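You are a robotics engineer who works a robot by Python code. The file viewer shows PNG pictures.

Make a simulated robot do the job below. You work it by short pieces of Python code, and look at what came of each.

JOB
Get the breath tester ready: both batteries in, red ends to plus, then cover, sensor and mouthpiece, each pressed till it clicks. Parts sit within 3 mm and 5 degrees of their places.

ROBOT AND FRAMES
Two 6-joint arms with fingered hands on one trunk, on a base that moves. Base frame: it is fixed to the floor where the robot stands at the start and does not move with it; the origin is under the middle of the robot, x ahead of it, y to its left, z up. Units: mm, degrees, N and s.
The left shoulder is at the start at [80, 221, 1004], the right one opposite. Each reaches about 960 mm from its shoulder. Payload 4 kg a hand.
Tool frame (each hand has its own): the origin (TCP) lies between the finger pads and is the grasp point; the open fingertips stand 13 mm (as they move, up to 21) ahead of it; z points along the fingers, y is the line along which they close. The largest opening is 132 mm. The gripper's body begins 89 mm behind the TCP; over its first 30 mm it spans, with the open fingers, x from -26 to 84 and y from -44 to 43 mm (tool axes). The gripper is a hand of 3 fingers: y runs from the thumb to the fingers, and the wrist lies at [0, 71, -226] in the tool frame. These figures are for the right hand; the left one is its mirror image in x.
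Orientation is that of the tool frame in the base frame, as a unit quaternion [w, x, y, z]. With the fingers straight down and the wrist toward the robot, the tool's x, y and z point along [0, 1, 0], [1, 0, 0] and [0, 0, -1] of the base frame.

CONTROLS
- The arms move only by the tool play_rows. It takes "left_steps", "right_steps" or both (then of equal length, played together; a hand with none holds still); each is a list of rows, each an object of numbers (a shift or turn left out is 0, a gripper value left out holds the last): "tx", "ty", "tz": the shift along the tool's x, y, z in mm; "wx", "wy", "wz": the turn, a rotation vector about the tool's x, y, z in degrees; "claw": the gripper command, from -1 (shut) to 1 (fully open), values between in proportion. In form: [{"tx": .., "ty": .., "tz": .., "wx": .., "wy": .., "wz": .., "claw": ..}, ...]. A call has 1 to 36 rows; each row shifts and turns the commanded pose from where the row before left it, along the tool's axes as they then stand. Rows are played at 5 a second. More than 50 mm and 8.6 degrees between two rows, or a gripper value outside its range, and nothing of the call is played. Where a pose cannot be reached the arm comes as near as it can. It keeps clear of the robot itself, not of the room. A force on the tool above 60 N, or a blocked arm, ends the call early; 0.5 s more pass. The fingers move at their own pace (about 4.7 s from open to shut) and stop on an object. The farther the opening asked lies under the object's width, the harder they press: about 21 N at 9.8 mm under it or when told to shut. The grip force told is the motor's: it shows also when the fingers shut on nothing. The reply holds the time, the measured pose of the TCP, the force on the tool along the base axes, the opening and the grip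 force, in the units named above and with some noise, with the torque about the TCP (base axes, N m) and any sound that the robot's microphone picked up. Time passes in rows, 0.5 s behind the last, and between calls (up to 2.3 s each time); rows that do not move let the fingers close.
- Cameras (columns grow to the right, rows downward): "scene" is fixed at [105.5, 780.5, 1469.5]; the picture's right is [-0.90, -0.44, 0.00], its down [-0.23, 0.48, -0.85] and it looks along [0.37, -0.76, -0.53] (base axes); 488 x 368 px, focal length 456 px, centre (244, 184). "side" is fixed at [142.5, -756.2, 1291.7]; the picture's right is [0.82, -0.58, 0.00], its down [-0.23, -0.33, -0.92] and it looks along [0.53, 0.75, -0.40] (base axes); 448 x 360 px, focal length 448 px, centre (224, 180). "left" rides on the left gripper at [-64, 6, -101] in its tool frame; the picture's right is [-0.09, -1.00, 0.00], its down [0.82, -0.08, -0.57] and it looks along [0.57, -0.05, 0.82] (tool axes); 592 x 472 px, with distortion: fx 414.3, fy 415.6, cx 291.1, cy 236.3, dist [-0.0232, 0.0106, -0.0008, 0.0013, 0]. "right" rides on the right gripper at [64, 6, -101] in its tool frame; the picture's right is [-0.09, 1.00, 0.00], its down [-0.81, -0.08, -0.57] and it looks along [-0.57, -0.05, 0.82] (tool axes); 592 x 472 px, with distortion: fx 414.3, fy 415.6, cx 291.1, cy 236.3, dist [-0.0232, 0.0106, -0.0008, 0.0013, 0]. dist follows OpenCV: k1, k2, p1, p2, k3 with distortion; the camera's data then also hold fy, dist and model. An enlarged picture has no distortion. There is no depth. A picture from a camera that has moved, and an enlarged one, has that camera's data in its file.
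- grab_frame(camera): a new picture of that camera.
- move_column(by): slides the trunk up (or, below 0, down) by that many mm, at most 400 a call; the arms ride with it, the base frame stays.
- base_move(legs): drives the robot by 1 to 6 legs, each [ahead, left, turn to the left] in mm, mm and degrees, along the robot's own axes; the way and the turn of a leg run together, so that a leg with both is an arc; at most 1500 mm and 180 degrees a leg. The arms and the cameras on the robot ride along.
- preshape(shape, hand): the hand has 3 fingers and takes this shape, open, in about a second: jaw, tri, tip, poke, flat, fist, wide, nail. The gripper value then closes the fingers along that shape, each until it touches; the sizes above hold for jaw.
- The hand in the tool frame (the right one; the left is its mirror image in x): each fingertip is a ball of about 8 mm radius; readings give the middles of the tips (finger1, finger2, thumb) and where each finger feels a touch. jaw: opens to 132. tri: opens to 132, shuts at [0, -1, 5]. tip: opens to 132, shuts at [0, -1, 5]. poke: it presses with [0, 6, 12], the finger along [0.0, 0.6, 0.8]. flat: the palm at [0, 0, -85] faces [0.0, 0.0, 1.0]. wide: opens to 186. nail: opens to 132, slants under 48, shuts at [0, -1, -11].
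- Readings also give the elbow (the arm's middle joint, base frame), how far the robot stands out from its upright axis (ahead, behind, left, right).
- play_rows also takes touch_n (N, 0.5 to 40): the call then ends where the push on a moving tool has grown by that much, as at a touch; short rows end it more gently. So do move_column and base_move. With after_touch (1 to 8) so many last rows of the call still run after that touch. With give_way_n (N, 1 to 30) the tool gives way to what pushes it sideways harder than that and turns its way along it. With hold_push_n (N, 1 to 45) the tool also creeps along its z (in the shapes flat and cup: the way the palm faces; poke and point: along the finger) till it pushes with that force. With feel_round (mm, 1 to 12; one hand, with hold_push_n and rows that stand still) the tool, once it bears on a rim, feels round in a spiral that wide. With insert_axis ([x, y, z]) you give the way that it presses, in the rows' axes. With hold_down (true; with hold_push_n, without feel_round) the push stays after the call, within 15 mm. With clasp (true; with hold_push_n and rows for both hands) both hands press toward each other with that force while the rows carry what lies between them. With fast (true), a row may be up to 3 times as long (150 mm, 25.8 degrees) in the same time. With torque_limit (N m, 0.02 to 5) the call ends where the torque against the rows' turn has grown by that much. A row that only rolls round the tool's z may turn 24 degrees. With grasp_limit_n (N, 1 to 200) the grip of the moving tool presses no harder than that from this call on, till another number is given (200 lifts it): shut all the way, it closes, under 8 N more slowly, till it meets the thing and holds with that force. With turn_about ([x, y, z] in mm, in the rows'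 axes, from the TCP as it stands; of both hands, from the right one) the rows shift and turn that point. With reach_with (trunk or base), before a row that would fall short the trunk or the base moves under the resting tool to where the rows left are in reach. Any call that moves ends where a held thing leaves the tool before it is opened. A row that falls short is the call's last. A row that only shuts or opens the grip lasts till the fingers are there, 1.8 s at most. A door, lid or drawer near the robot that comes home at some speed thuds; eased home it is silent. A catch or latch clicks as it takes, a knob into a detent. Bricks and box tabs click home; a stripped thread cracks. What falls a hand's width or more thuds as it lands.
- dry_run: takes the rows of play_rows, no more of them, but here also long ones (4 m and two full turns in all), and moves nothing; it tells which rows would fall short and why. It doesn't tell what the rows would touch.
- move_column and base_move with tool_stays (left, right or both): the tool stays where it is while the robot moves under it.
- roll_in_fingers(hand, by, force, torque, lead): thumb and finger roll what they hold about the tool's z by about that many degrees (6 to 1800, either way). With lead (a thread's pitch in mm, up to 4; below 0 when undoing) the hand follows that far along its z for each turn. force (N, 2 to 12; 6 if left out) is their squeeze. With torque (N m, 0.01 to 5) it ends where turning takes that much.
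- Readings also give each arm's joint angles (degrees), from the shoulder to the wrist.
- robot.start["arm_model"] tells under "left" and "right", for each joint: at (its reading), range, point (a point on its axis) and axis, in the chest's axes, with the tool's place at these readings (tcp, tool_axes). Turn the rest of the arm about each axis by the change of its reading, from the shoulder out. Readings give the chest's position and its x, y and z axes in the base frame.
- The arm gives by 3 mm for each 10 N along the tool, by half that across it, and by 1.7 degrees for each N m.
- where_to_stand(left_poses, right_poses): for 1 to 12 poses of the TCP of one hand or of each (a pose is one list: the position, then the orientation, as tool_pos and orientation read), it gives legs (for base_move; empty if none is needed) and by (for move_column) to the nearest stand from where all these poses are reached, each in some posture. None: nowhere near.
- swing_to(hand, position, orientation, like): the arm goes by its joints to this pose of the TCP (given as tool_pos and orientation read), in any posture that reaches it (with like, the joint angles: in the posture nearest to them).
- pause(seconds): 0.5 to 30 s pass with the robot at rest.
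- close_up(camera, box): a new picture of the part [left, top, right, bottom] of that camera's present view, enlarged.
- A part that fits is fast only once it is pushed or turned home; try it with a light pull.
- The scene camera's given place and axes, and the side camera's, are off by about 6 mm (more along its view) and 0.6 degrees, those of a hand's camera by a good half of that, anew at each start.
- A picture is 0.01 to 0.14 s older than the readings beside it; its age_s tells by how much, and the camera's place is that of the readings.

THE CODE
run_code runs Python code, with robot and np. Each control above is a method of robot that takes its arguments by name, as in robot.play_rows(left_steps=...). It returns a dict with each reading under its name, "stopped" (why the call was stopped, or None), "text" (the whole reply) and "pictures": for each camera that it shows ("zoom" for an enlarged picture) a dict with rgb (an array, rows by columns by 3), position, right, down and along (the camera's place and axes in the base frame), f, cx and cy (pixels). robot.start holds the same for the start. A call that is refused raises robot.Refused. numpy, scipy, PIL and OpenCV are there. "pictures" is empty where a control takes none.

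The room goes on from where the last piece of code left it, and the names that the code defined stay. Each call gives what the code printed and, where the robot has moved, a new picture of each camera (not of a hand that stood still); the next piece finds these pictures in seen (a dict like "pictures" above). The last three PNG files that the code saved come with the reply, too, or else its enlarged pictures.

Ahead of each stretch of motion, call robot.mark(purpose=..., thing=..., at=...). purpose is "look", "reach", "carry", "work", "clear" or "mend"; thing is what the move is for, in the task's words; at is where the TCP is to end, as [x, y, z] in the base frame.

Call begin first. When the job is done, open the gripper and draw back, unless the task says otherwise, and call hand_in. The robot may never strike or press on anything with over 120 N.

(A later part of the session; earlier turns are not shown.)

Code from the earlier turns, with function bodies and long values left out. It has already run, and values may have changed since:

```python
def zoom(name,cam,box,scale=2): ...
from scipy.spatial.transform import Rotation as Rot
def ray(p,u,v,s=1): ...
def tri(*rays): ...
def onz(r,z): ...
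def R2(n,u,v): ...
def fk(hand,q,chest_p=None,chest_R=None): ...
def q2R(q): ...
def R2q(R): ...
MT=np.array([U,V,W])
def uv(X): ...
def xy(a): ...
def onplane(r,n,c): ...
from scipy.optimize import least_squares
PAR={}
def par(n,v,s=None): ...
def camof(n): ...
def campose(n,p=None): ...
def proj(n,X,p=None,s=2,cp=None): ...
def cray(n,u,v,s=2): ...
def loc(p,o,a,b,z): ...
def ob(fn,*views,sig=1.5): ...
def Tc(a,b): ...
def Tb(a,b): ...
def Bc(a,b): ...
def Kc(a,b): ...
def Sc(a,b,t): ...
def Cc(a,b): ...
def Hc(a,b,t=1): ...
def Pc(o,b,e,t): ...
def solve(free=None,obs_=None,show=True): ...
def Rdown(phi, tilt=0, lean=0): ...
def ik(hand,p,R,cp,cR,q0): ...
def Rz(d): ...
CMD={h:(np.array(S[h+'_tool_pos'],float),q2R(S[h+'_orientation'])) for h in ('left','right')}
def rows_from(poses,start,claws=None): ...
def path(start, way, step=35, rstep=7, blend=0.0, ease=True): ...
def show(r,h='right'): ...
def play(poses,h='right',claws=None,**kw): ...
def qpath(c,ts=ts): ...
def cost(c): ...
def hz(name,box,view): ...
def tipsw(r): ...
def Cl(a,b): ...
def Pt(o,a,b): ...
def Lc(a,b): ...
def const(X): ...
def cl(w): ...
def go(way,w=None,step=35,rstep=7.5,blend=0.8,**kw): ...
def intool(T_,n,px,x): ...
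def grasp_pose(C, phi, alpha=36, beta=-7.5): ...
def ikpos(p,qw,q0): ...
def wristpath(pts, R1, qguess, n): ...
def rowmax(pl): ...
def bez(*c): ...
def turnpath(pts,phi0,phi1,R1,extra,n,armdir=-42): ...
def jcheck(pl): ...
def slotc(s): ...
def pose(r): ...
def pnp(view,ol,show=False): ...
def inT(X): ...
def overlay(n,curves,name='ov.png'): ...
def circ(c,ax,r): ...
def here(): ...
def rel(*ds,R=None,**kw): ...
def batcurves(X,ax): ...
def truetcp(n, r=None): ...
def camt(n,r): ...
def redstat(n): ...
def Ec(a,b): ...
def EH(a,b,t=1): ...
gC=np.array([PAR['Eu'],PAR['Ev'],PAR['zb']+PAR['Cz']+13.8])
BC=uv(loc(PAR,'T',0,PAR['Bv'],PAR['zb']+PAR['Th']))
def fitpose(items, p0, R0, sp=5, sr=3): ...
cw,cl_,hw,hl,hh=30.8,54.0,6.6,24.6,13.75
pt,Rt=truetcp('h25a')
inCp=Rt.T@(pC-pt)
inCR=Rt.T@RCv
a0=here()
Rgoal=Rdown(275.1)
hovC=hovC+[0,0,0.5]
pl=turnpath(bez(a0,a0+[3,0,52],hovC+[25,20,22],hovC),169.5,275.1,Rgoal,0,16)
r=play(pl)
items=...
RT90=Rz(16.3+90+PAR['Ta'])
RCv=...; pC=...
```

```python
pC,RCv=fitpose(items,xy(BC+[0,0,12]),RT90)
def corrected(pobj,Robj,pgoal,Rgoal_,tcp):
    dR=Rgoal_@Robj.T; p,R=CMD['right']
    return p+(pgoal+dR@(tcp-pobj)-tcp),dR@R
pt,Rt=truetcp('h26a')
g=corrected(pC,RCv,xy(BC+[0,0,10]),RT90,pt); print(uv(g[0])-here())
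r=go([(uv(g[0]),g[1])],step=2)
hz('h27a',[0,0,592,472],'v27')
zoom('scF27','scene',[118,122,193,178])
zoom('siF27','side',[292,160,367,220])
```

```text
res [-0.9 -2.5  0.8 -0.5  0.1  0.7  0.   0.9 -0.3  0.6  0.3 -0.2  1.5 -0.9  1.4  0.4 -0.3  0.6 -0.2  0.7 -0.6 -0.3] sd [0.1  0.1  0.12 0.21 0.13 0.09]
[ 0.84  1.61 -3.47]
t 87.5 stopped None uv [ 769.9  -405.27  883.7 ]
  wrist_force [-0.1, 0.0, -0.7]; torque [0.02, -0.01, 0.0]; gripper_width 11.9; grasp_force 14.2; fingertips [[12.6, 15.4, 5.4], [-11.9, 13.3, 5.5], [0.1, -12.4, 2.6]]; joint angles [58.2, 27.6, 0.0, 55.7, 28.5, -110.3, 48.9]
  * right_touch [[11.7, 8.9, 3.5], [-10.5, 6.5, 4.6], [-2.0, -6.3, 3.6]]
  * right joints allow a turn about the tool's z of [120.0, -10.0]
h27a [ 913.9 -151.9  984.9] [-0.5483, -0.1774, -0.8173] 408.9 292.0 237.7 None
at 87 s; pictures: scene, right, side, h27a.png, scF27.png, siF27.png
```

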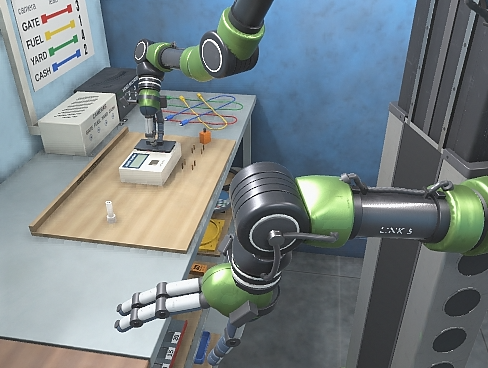

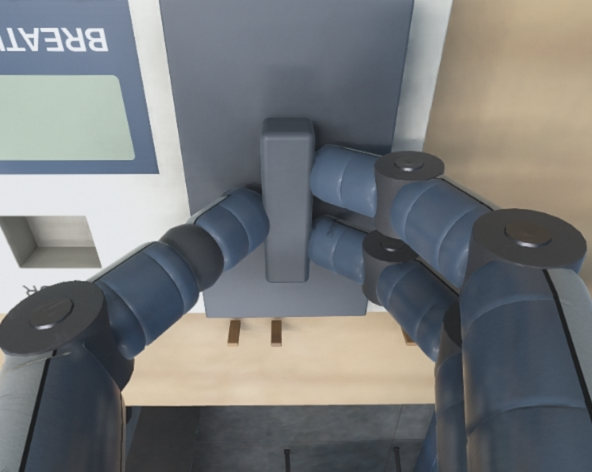

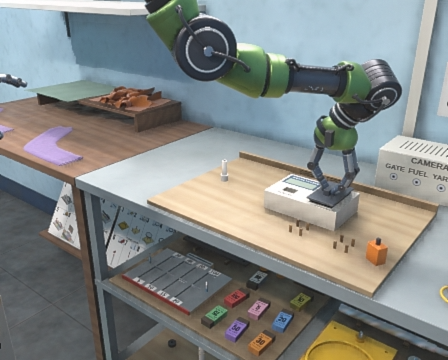

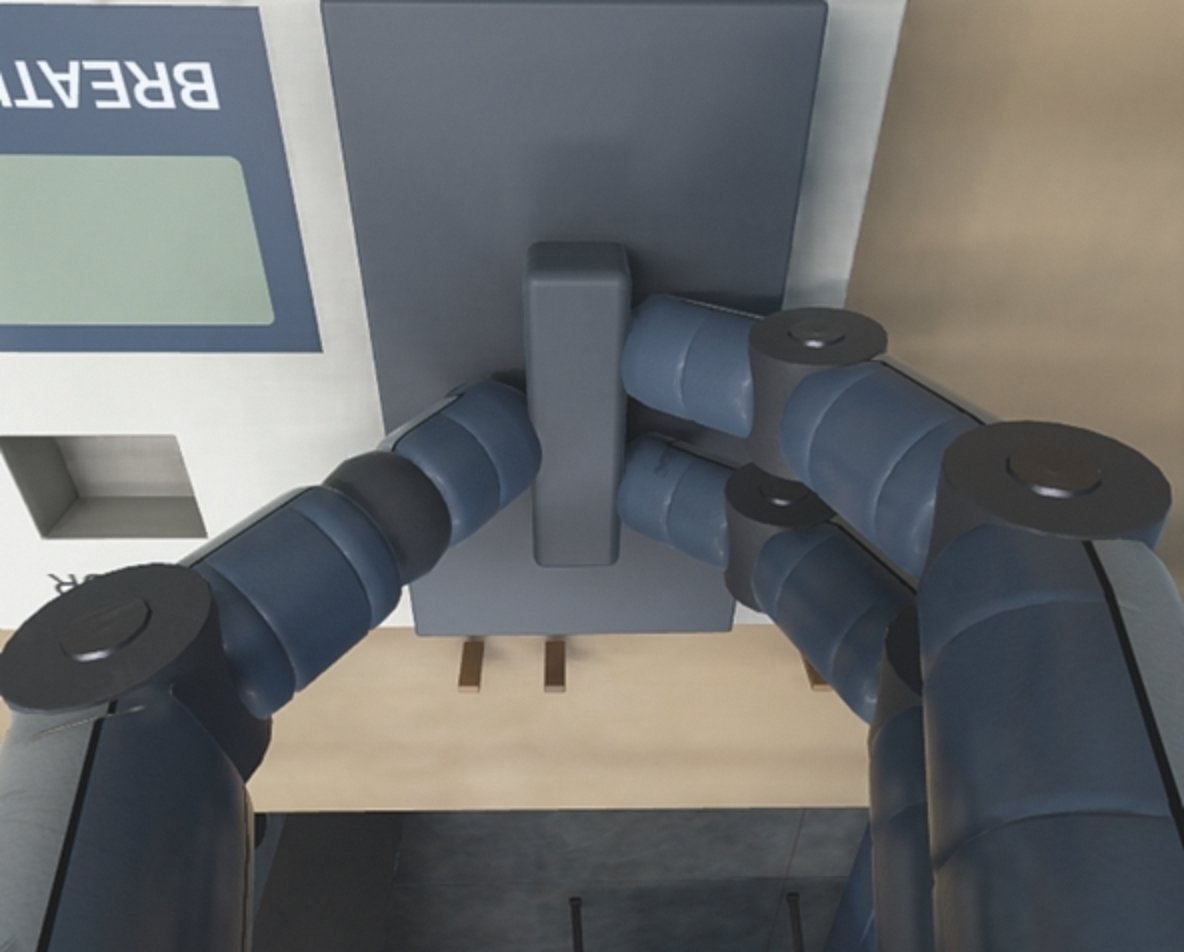

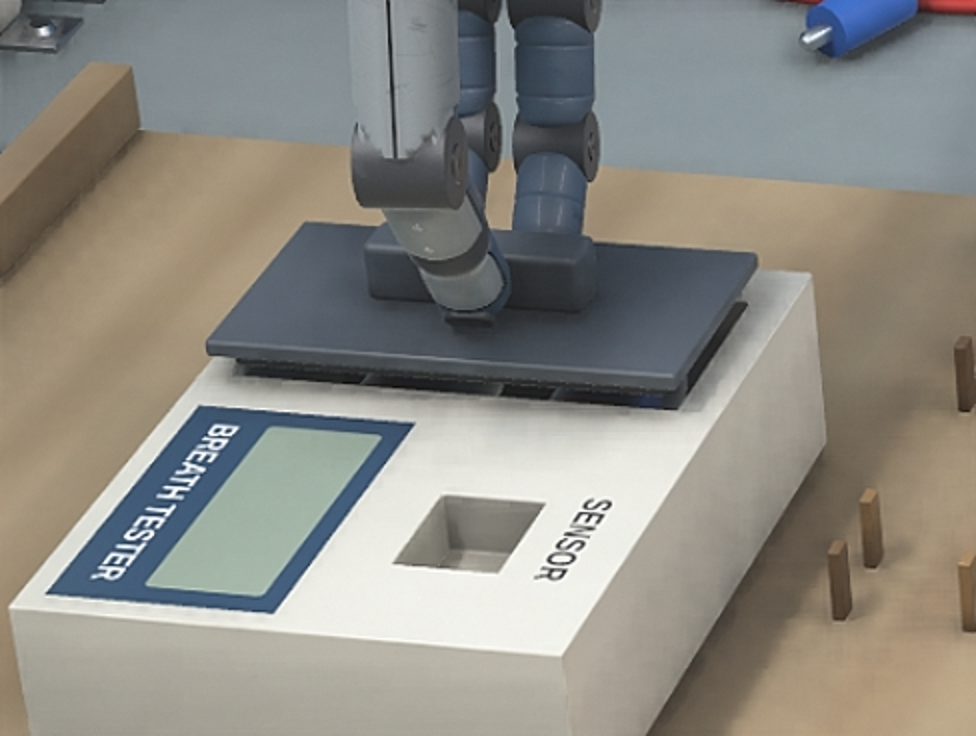

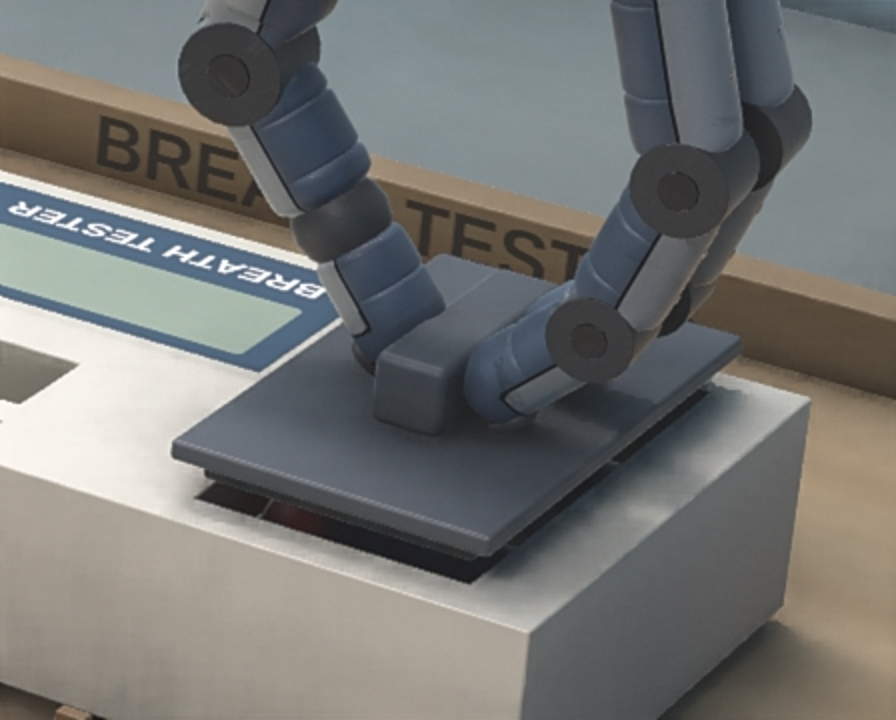

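```python
pnp('v27',[(Lc(-1,-1),'h27a',323,352),(Lc(1,-1),'h27a',259,6),(Kc(1,-1),'h27a',176,435),(Kc(-1,-1),'h27a',208,538),(Kc(-1,1),'h27a',42,538),(Pt('A',-1,1),'h27a',469,689),(Pt('A',-1,-1),'h27a',555,689)])
items=[('h27a',[cw,-cl_,0],320,1,2),('h27a',[-cw,-cl_,0],829,1,2),('h27a',[cw,cl_,0],416,636,1.5),('h27a',[-cw,cl_,0],731,632,1.5),
 ('scF27',[cw,-cl_,0],205,341,1.5),('scF27',[-cw,-cl_,0],303,222,1.5),('scF27',[cw,cl_,0],675,378,1.5),('scF27',[-cw,cl_,0],758,253,1.5),
 ('siF27',[cw,cl_,0],171,442,1.5),('siF27',[-cw,cl_,0],488,541,1.5),('siF27',[-cw,-cl_,0],743,339,1.5)]
for it in (items[:4],items[4:],items):
    pC,RCv=fitpose(it,xy(BC+[0,0,12]),RT90)
    print(inT(pC),uv(np.degrees(Rot.from_matrix(RCv@RT90.T).as_rotvec())))
print(here(),uv(truetcp('h27a')[0]))
```

```text
rms 0.323465861431309
v27_t0=0.91±0.41; v27_t1=0.05±0.49; v27_t2=-0.19±0.36; v27_r0=0.03±0.14; v27_r1=0.10±0.14; v27_r2=-0.02±0.14
res [-0.3 -0.9 -0.2  0.8  0.8  0.2 -0.2  0. ] sd [0.15 0.15 0.37 0.54 0.38 0.14]
[1.64 1.01 9.65] [0.21 0.07 0.31]
res [-1.5  0.9  0.4 -0.1  0.5 -0.6  1.   0.5 -0.5 -0.2  0.4  0.2  0.5 -0.5] sd [0.16 0.15 0.14 0.25 0.14 0.15]
[ 2.01  0.72 10.31] [0.36 0.28 0.16]
res [-0.5 -2.   1.1 -0.2  0.6  1.6  0.6  1.  -1.4  1.1  0.3  0.2  0.9 -0.2  1.1  1.  -1.   0.3  0.1  0.7 -0.5 -0.7] sd [0.1  0.1  0.12 0.22 0.13 0.09]
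[ 1.9   0.88 10.27] [0.42 0.18 0.27]
[ 768.77 -404.78  883.86] [ 769.83 -405.61  883.48]
at 87 s; pictures: none, as the robot has not moved
```

```python
pt,Rt=truetcp('h27a'); o,Rc=campose('h27a'); covcam=(Rc.T@(pC-o),Rc.T@RCv)
r=rel([-1.4,-0.7,-1.2],[-1.4,-0.7,-5.5],step=1.0,blend=0.2,touch_n=2.5)
hz('h28a',[0,0,592,472],'v28')
zoom('scF28','scene',[118,122,193,178])
zoom('siF28','side',[292,160,367,220])
```

```text
t 89.4 stopped None uv [ 767.27 -406.8   879.6 ]
  wrist_force [-0.1, -0.5, 0.8]; torque [-0.01, -0.02, -0.04]; gripper_width 11.9; grasp_force 14.2; fingertips [[12.4, 14.9, 4.3], [-11.7, 12.6, 5.2], [0.1, -12.4, 2.6]]; joint angles [58.5, 27.7, 0.0, 54.6, 28.2, -109.5, 48.2]
  * right_touch [[12.0, 9.8, 3.6], [-11.5, 7.6, 4.4], [-1.5, -7.4, 4.9]]
  * right joints allow a turn about the tool's z of [120.0, -20.0]
h28a [ 912.9 -154.5  979.6] [-0.5473, -0.1758, -0.8183] 408.9 292.0 237.7 None
at 89 s; pictures: scene, right, side, h28a.png, scF28.png, siF28.png
```

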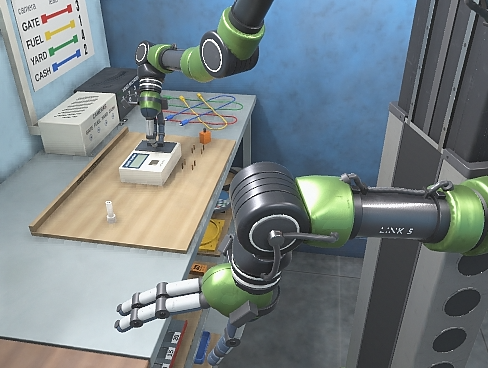

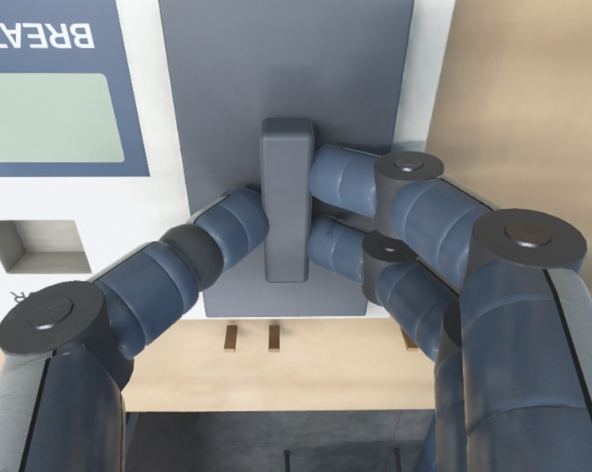

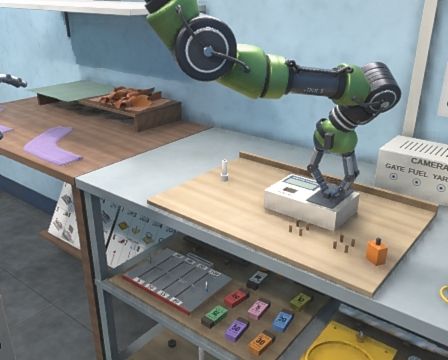

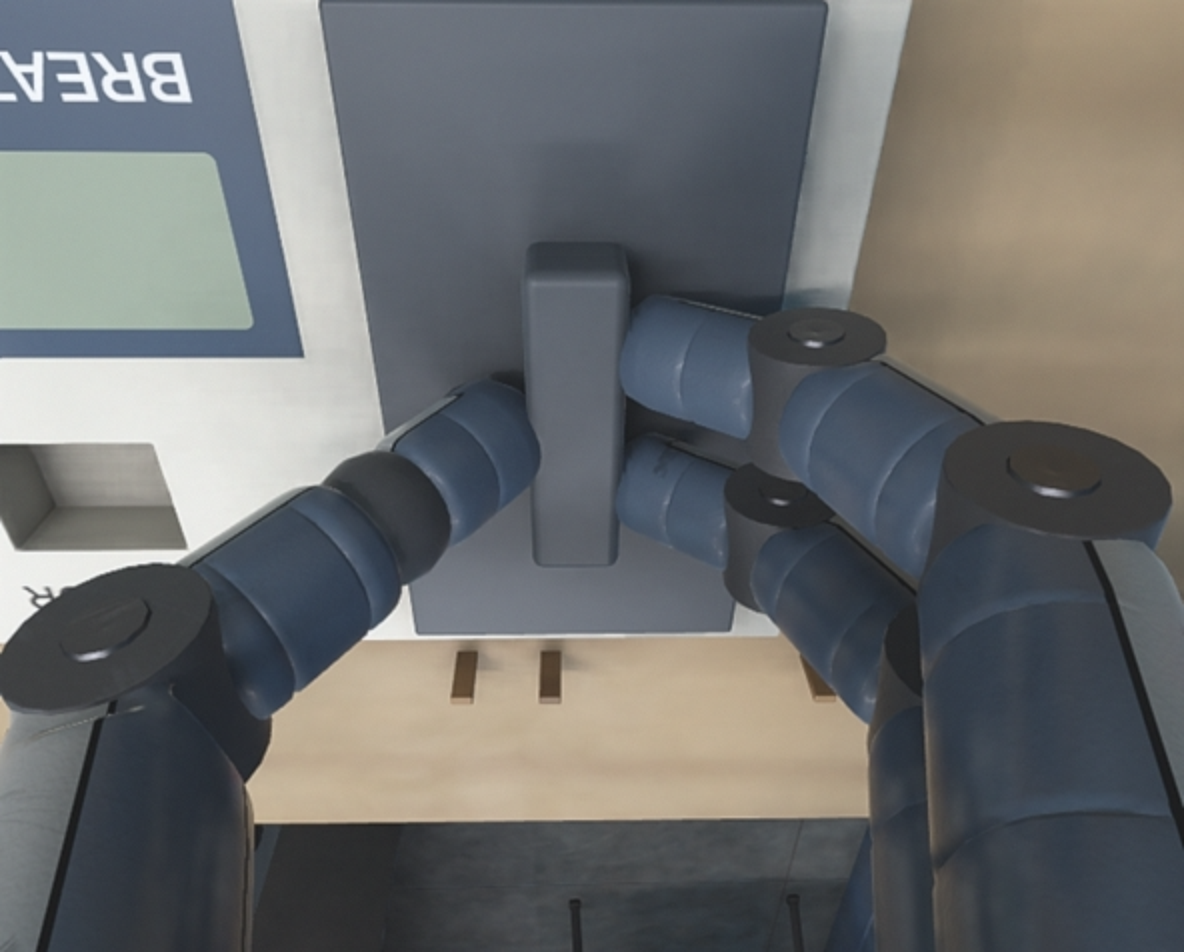

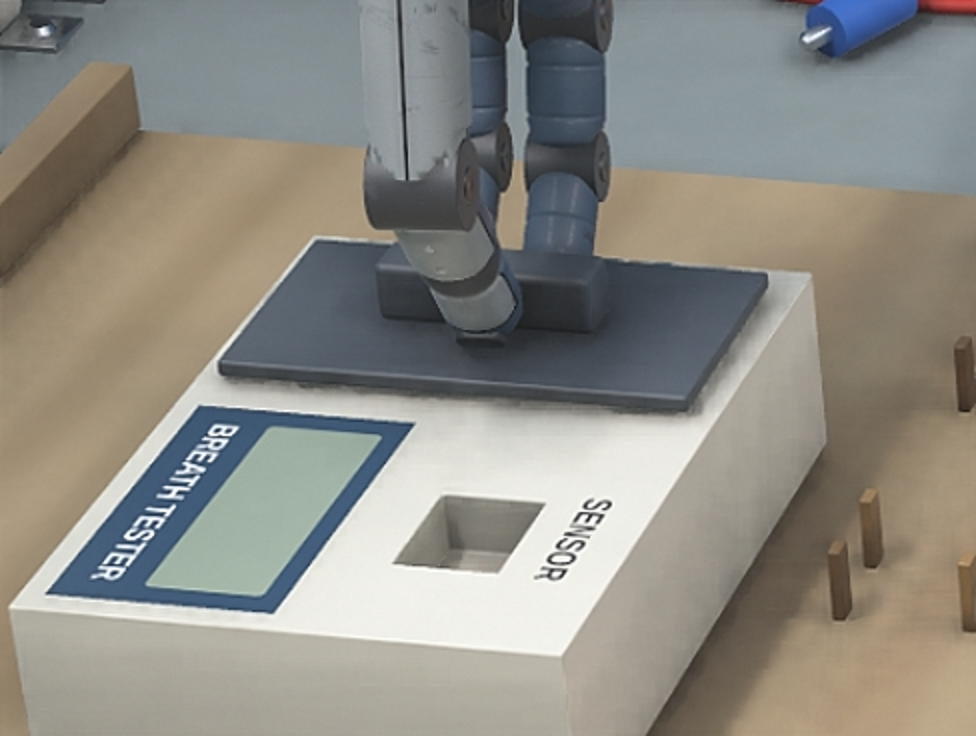

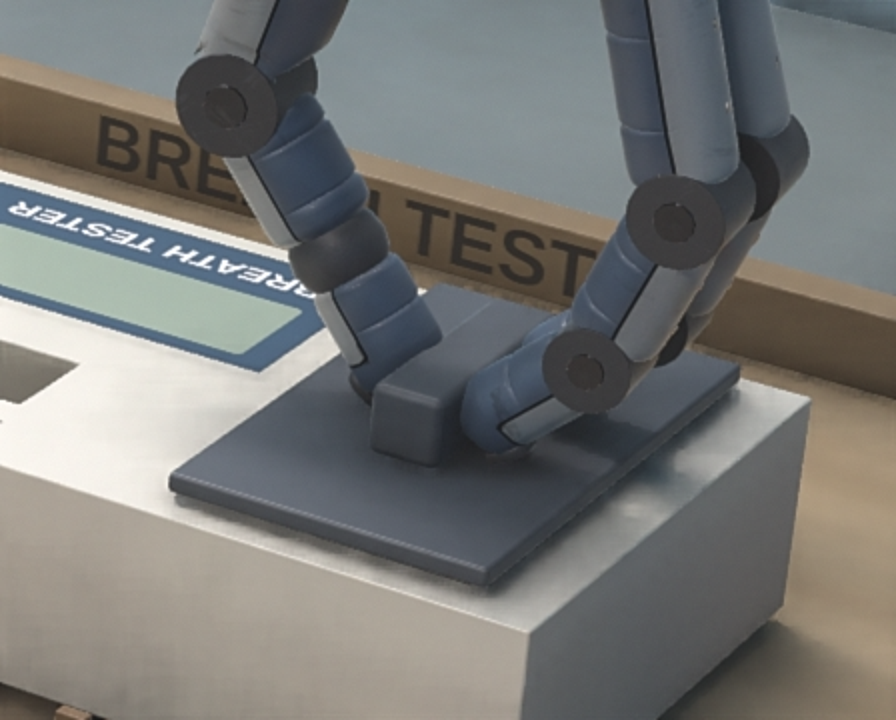

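```python
robot.mark(purpose='work',thing='cover',at=list(map(float,xy(BC+[0,1,17]))))
r=rel([0.3,0,-8],step=1.3,touch_n=20)
zoom('scF29','scene',[118,122,193,178])
zoom('siF29','side',[292,160,367,220])
```

```text
t 91.1 stopped None uv [ 769.01 -405.12  878.1 ]
  wrist_force [-3.0, -1.5, 14.3]; torque [0.03, 0.09, 0.02]; gripper_width 12.6; grasp_force 14.0; fingertips [[12.4, 14.9, 4.3], [-11.7, 12.6, 5.2], [0.1, -12.4, 2.6]]; joint angles [58.5, 28.4, 0.0, 53.0, 28.1, -108.8, 47.8]
  * right_touch [[12.1, 8.3, 3.5], [-10.9, 8.2, 7.9], [-0.1, -8.4, 8.5]]
  * right joints allow a turn about the tool's z of [120.0, -220.0]
  * heard snap
at 91 s; pictures: scene, side, scF29.png, siF29.png
```

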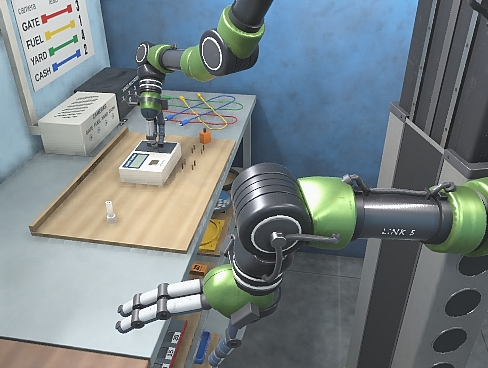

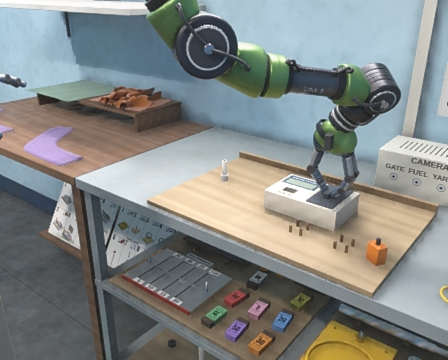

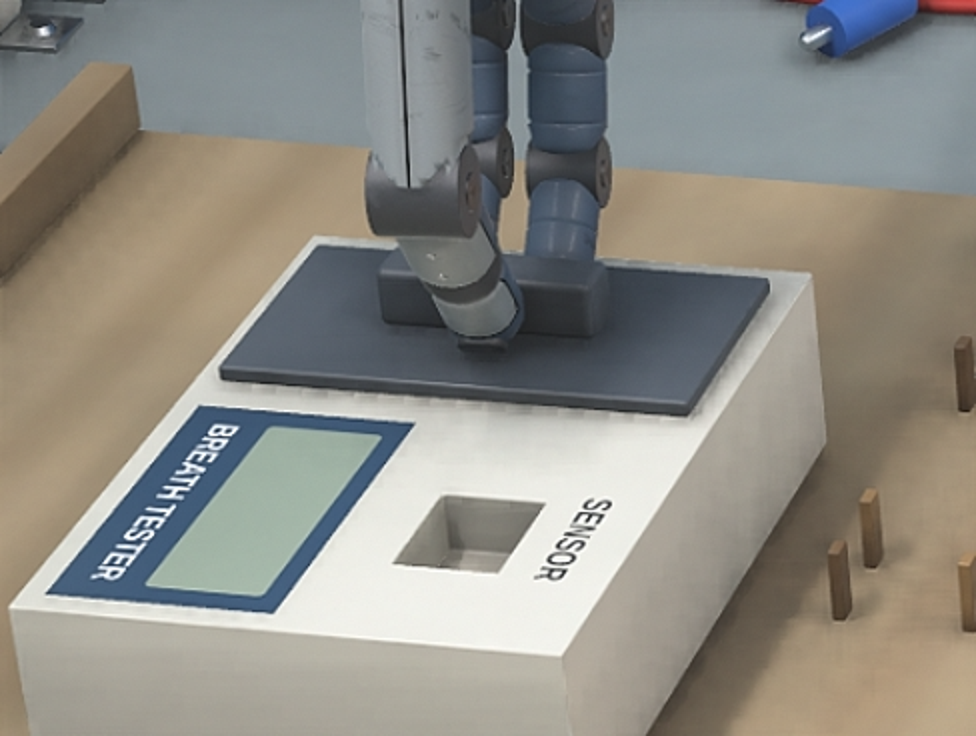

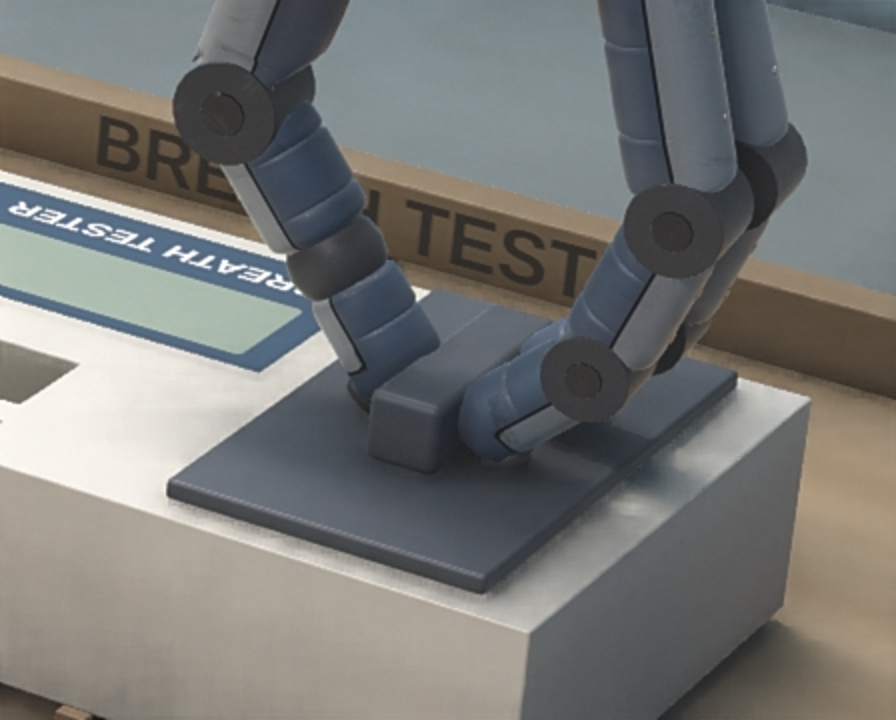

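```python
items=[('scF29',[cw,-cl_,0],218,367,1.5),('scF29',[-cw,-cl_,0],315,244,1.5),('scF29',[cw,cl_,0],687,403,1.5),('scF29',[-cw,cl_,0],770,277,1.5),
 ('siF29',[cw,cl_,0],166,481,1.5),('siF29',[-cw,cl_,0],485,578,1.5),('siF29',[-cw,-cl_,0],738,372,1.5)]
pC,RCv=fitpose(items,xy(BC+[0,0,4]),RT90); print(inT(pC),uv(np.degrees(Rot.from_matrix(RCv@RT90.T).as_rotvec())))
a=here(); R=CMD['right'][1]; print(a)
pl=[(xy(a+[0,0,z]),R) for z in (3,6,8,9,9,9)]
r=play(pl)
zoom('siF30','side',[292,160,367,220])
```

```text
res [-1.2  0.6  0.3  0.4  1.   0.1  0.5  0.1  0.1 -0.5 -0.1  0.2  0.6 -0.6] sd [0.16 0.15 0.14 0.25 0.14 0.15]
[ 0.09 -0.01  4.03] [-0.11  0.16  0.29]
[ 767.67 -405.48  870.36]
t 92.4 stopped None uv [ 769.07 -405.24  878.6 ]
  wrist_force [-0.6, -0.9, -4.7]; torque [0.0, 0.0, -0.02]; gripper_width 12.0; grasp_force 13.8; fingertips [[12.4, 14.9, 4.3], [-11.7, 12.6, 5.2], [0.1, -12.4, 2.6]]; joint angles [58.5, 27.6, 0.0, 54.8, 28.2, -109.5, 48.3]
  * left_mean force [0.04, -0.39, 0.21]
  * right_mean force [-0.67, -1.61, -3.6]
  * right_touch [[11.6, 9.3, 4.0], [-10.9, 7.2, 5.2], [-0.7, -5.0, 2.7]]
  * right joints allow a turn about the tool's z of [120.0, -20.0]
at 92 s; pictures: scene, side, siF30.png
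```

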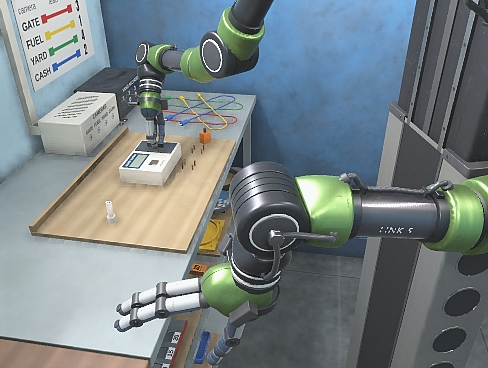

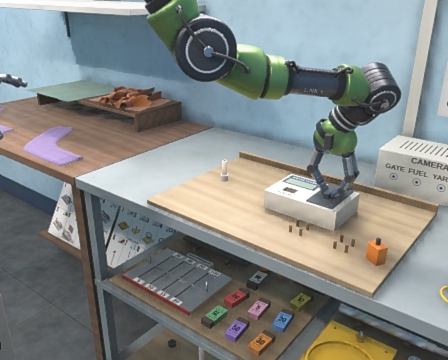

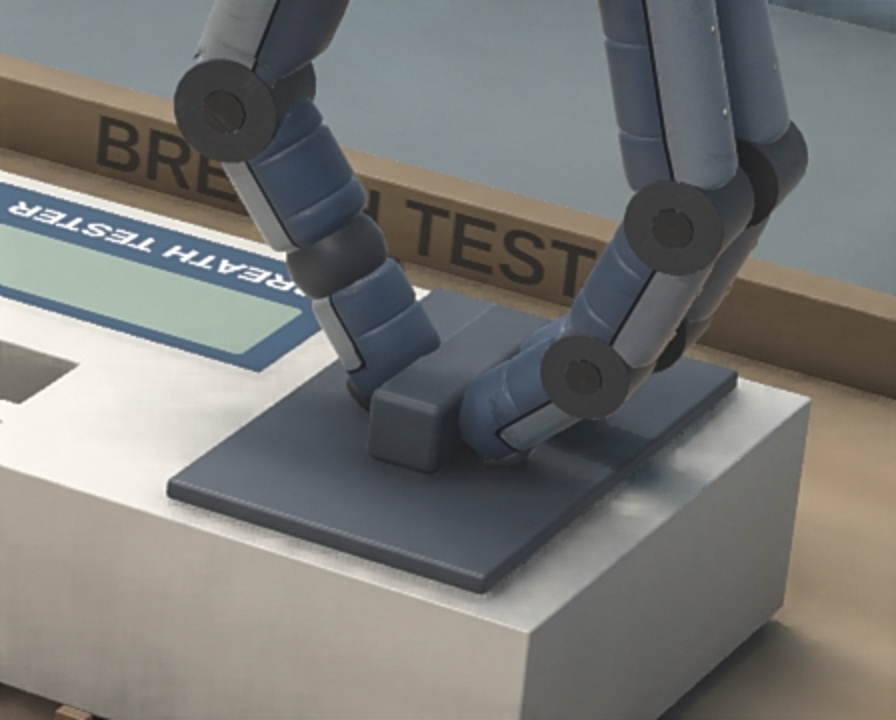

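```python
robot.mark(purpose='clear',thing='cover',at=list(map(float,xy(here()+[0,0,20]))))
r=play([CMD['right']],claws=[cl(22)])
gS=np.array([PAR['Su'],PAR['Sv'],PAR['zb']+33]); RS=Rdown(180+PAR['Sa'])
robot.mark(purpose='reach',thing='sensor',at=list(map(float,xy(gS))))
a=here(); R=CMD['right'][1]
up=[(xy(a+[0,0,5]),R),(xy(a+[-1,-1,14]),R)]
keep=CMD['right']; CMD['right']=up[-1]
pl=up+turnpath(bez(a+[-1,-1,14],a+[-10,-12,55],gS+[10,14,85],gS+[0,0,36]),275.1,180+PAR['Sa'],RS,6,17)
CMD['right']=keep
Q=jcheck(pl); print([round(p[2]) for p,_ in pl])
assert Q[:,5].min()>-114 and rowmax(pl)[1]<8.6
r=play(pl,claws=[cl(34)]*len(pl)); G31=dict(r)
hz('h31a',[160,70,420,277],'v31')
print([(a,b,t,proj('h31a',Sc(a,b,t)(PAR))[0]) for a in (1,-1) for b in (-1,1) for t in (0,1)])
```

```text
t 93.7 stopped None uv [ 768.65 -405.64  879.4 ]
  wrist_force [-0.3, -0.7, 0.5]; torque [-0.01, -0.02, 0.0]; gripper_width 22.3; grasp_force 0.0; fingertips [[12.6, 19.0, 5.2], [-11.7, 19.0, 4.8], [0.5, -19.4, 4.3]]; joint angles [58.5, 27.7, 0.0, 54.8, 28.2, -109.6, 48.3]
  * left_mean force [0.07, 0.1, -0.19]
  * right_mean force [-0.08, -0.9, -1.42]
  * right joints allow a turn about the tool's z of [120.0, -20.0]
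joints min [  58.   12.    0.   56.   21. -112.   49.] max [ 78.  27.   0.  83.  41. -55. 145.] err 0.0 rows 19 [15.8  7.9]
[884, 893, 897, 904, 909, 914, 917, 920, 921, 922, 921, 919, 916, 912, 907, 901, 894, 886, 882]
t 98.0 stopped None uv [ 660.09 -555.6   882.8 ]
  wrist_force [0.3, 0.9, 0.2]; torque [0.04, -0.02, -0.01]; gripper_width 33.2; grasp_force 0.0; fingertips [[12.9, 24.6, 4.9], [-12.2, 25.9, 4.8], [0.2, -26.8, 4.1]]; joint angles [77.3, 12.9, 0.0, 77.0, 21.6, -55.7, 145.0]
  * right joints allow a turn about the tool's z of [20.0, -330.0]
h31a [ 769.5 -410.1  982.9] [0.1836, 0.5472, -0.8166] 939.0 299.0 380.7 None
[(1, -1, 0, array([444.72, 136.89])), (1, -1, 1, array([415.82, 282.98])), (1, 1, 0, array([485.56, 440.59])), (1, 1, 1, array([467.49, 627.63])), (-1, -1, 0, array([684.08, 114.85])), (-1, -1, 1, array([705.74, 257.28])), (-1, 1, 0, array([702.97, 422.18])), (-1, 1, 1, array([725.8 , 606.92]))]
at 98 s; pictures: scene, right, side, h31a.png
```

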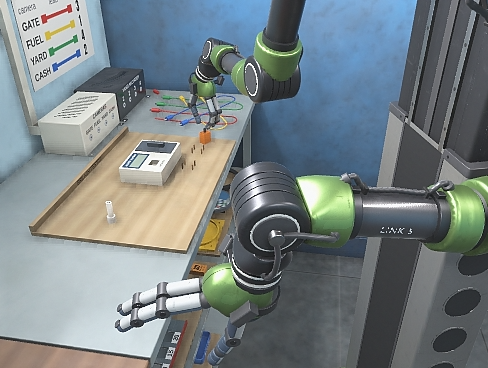

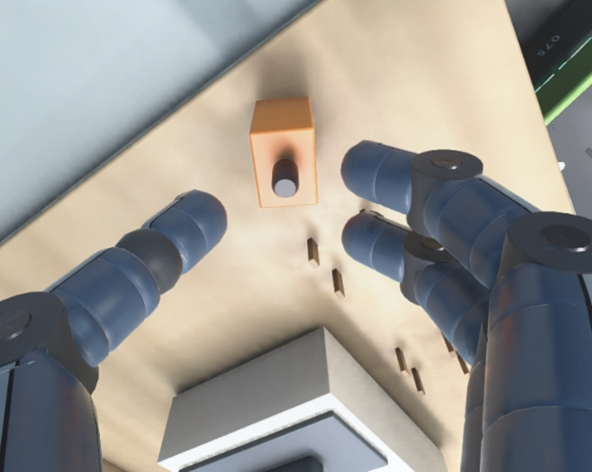

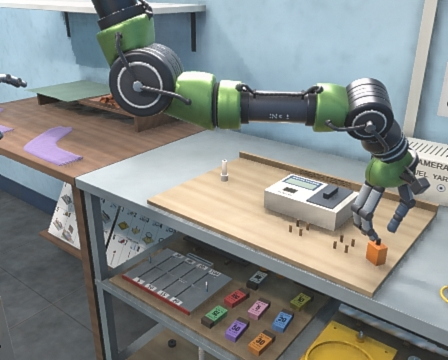

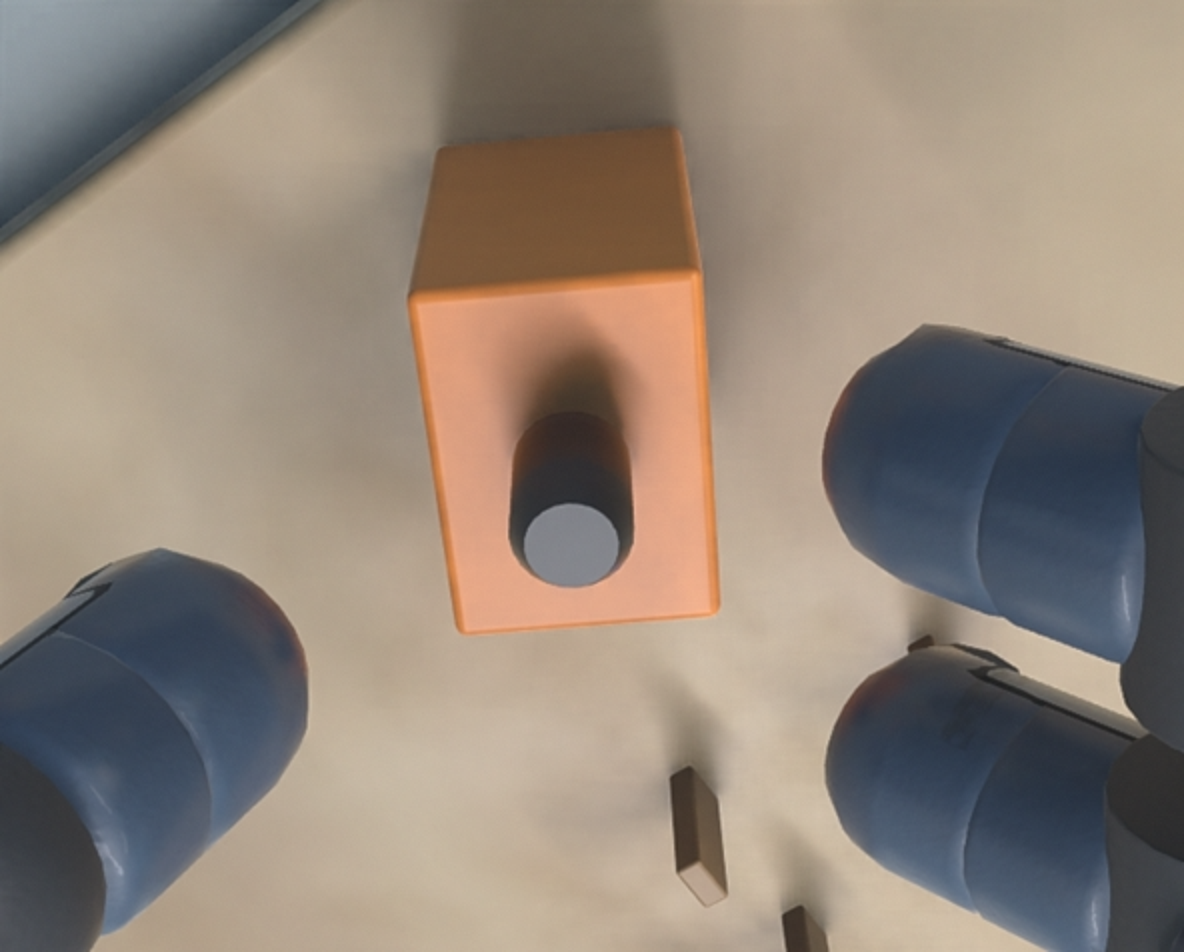

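```python
pnp('v31',[(Sc(1,-1,0),'h31a',437,147),(Sc(1,-1,1),'h31a',406,297),(Sc(1,1,1),'h31a',457,636),(Sc(-1,-1,0),'h31a',681,125),(Sc(-1,-1,1),'h31a',703,271),(Sc(-1,1,1),'h31a',721,615),(Pt('D',1,-1),'h31a',703,884)])
pt,Rt=truetcp('h31a'); d=gS-uv(pt); print(d,here()-uv(pt),uv(np.degrees(Rot.from_matrix(Rt@RS.T).as_rotvec())))
r=rel([d[0]*.7,d[1]*.7,d[2]],step=6,touch_n=3)
hz('h32a',[160,70,420,277],'v32')
```

```text
rms 1.6321569688571456
v31_t0=0.35±0.44; v31_t1=-1.25±0.38; v31_t2=-0.59±0.37; v31_r0=-0.19±0.13; v31_r1=0.07±0.15; v31_r2=-0.02±0.12
outlier h31a [457. 636.] [4.38 1.05]
outlier h31a [703. 271.] [-4.62 -0.94]
[ -0.09   1.06 -35.75] [-0.09  1.06  0.25] [0.5  0.06 0.25]
t 100.0 stopped None uv [ 659.34 -554.96  847.  ]
  wrist_force [0.8, -0.4, -0.4]; torque [-0.02, 0.0, 0.0]; gripper_width 33.2; grasp_force 0.0; fingertips [[12.9, 24.6, 4.9], [-12.2, 25.9, 4.8], [0.2, -26.8, 4.1]]; joint angles [77.3, 13.9, 0.0, 69.7, 23.5, -49.8, 141.8]
  * right joints allow a turn about the tool's z of [20.0, -110.0]
h32a [ 769.3 -409.7  948.7] [0.1821, 0.5448, -0.8186] 939.0 299.0 380.7 None
at 100 s; pictures: scene, right, side, h32a.png
```

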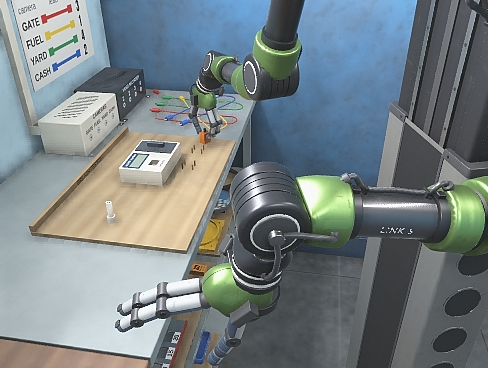

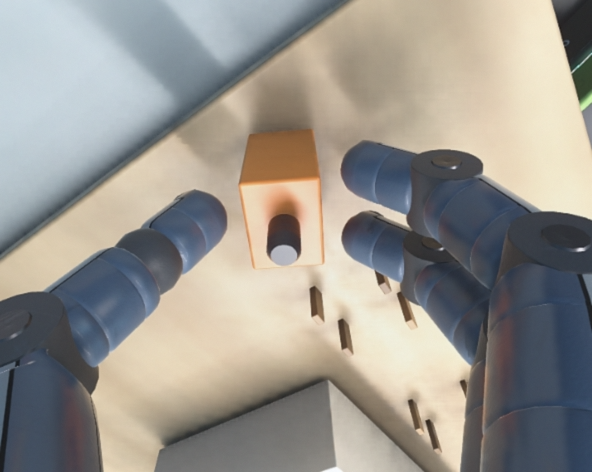

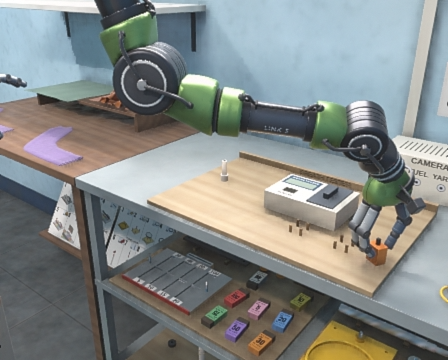

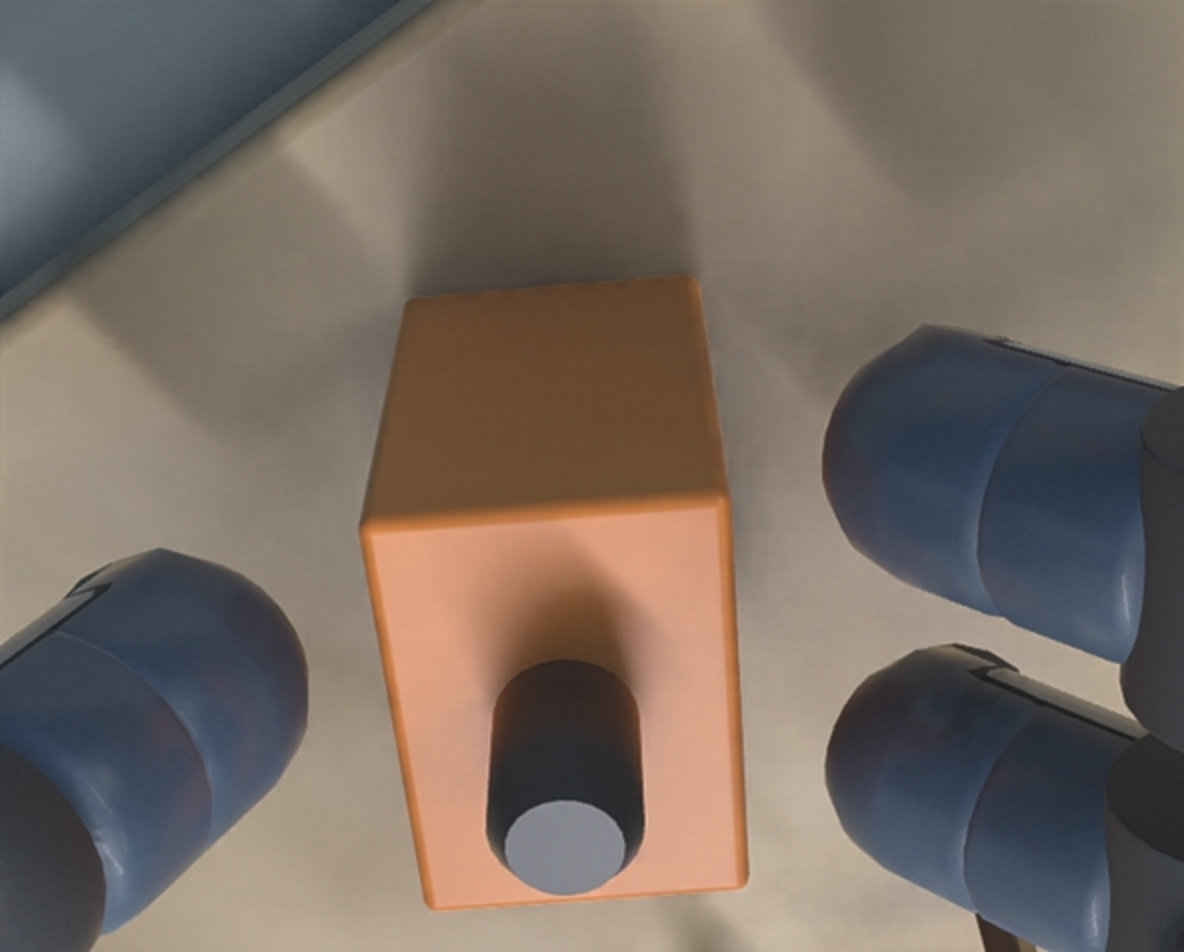

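```python
sw,sl_,sh,sn=10.85,14.95,35.3,13.5
def sens_items(n,px):
    L=[[sw,-sl_,0],[sw,-sl_,sh],[sw,sl_,sh],[-sw,-sl_,0],[-sw,-sl_,sh],[-sw,sl_,sh],[0,0,sh+sn]]
    return [(n,l,p[0],p[1],2.5) for l,p in zip(L,px) if p]
pS,RSv=fitpose(sens_items('h32a',[(405,298),(357,527),(425,913),(698,274),(730,496),(750,889),(565,847)]),xy([PAR['Su'],PAR['Sv'],PAR['zb']]),Rz(16.3+PAR['Sa']),sp=1,sr=.5)
pt,Rt=truetcp('h32a'); dS=Rt.T@(pS-pt); print(dS)
assert abs(dS[0])<1.6 and abs(dS[1])<2
a=here(); R=CMD['right'][1]
dz=float(np.clip(33-dS[2],-2,0))
r=play([(xy(a+[0,0,dz]),R)]*3,claws=[-1,-1,-1],grasp_limit_n=18)
hz('h33a',[160,70,420,277],'v33')
```

```text
res [ 0.   0.   0.7 -1.6  1.4  0.2 -0.3 -0.3 -0.9 -1.  -0.9  0.8  0.   1.7] sd [0.14 0.19 0.34 0.22 0.21 0.23]
[-1.51  0.18 34.83]
t 101.2 stopped None uv [ 660.45 -556.53  844.3 ]
  wrist_force [0.2, 0.1, -0.6]; torque [-0.03, 0.02, 0.01]; gripper_width 17.6; grasp_force 17.9; fingertips [[11.6, 17.2, 5.8], [-11.6, 16.4, 5.1], [0.1, -15.6, 3.2]]; joint angles [77.2, 14.0, 0.0, 69.2, 23.6, -49.5, 141.7]
  * left_mean force [-0.25, -0.18, -0.02]
  * right_mean force [-0.04, 0.02, 0.46]
  * right_touch [[12.1, 12.0, 5.5], [-11.2, 13.0, 4.9], [0.0, -10.3, 4.2]]
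  * right joints allow a turn about the tool's z of [20.0, -110.0]
h33a [ 770.6 -409.2  945.3] [0.1827, 0.5457, -0.8179] 939.0 299.0 380.7 None
at 101 s; pictures: scene, right, side, h33a.png
```

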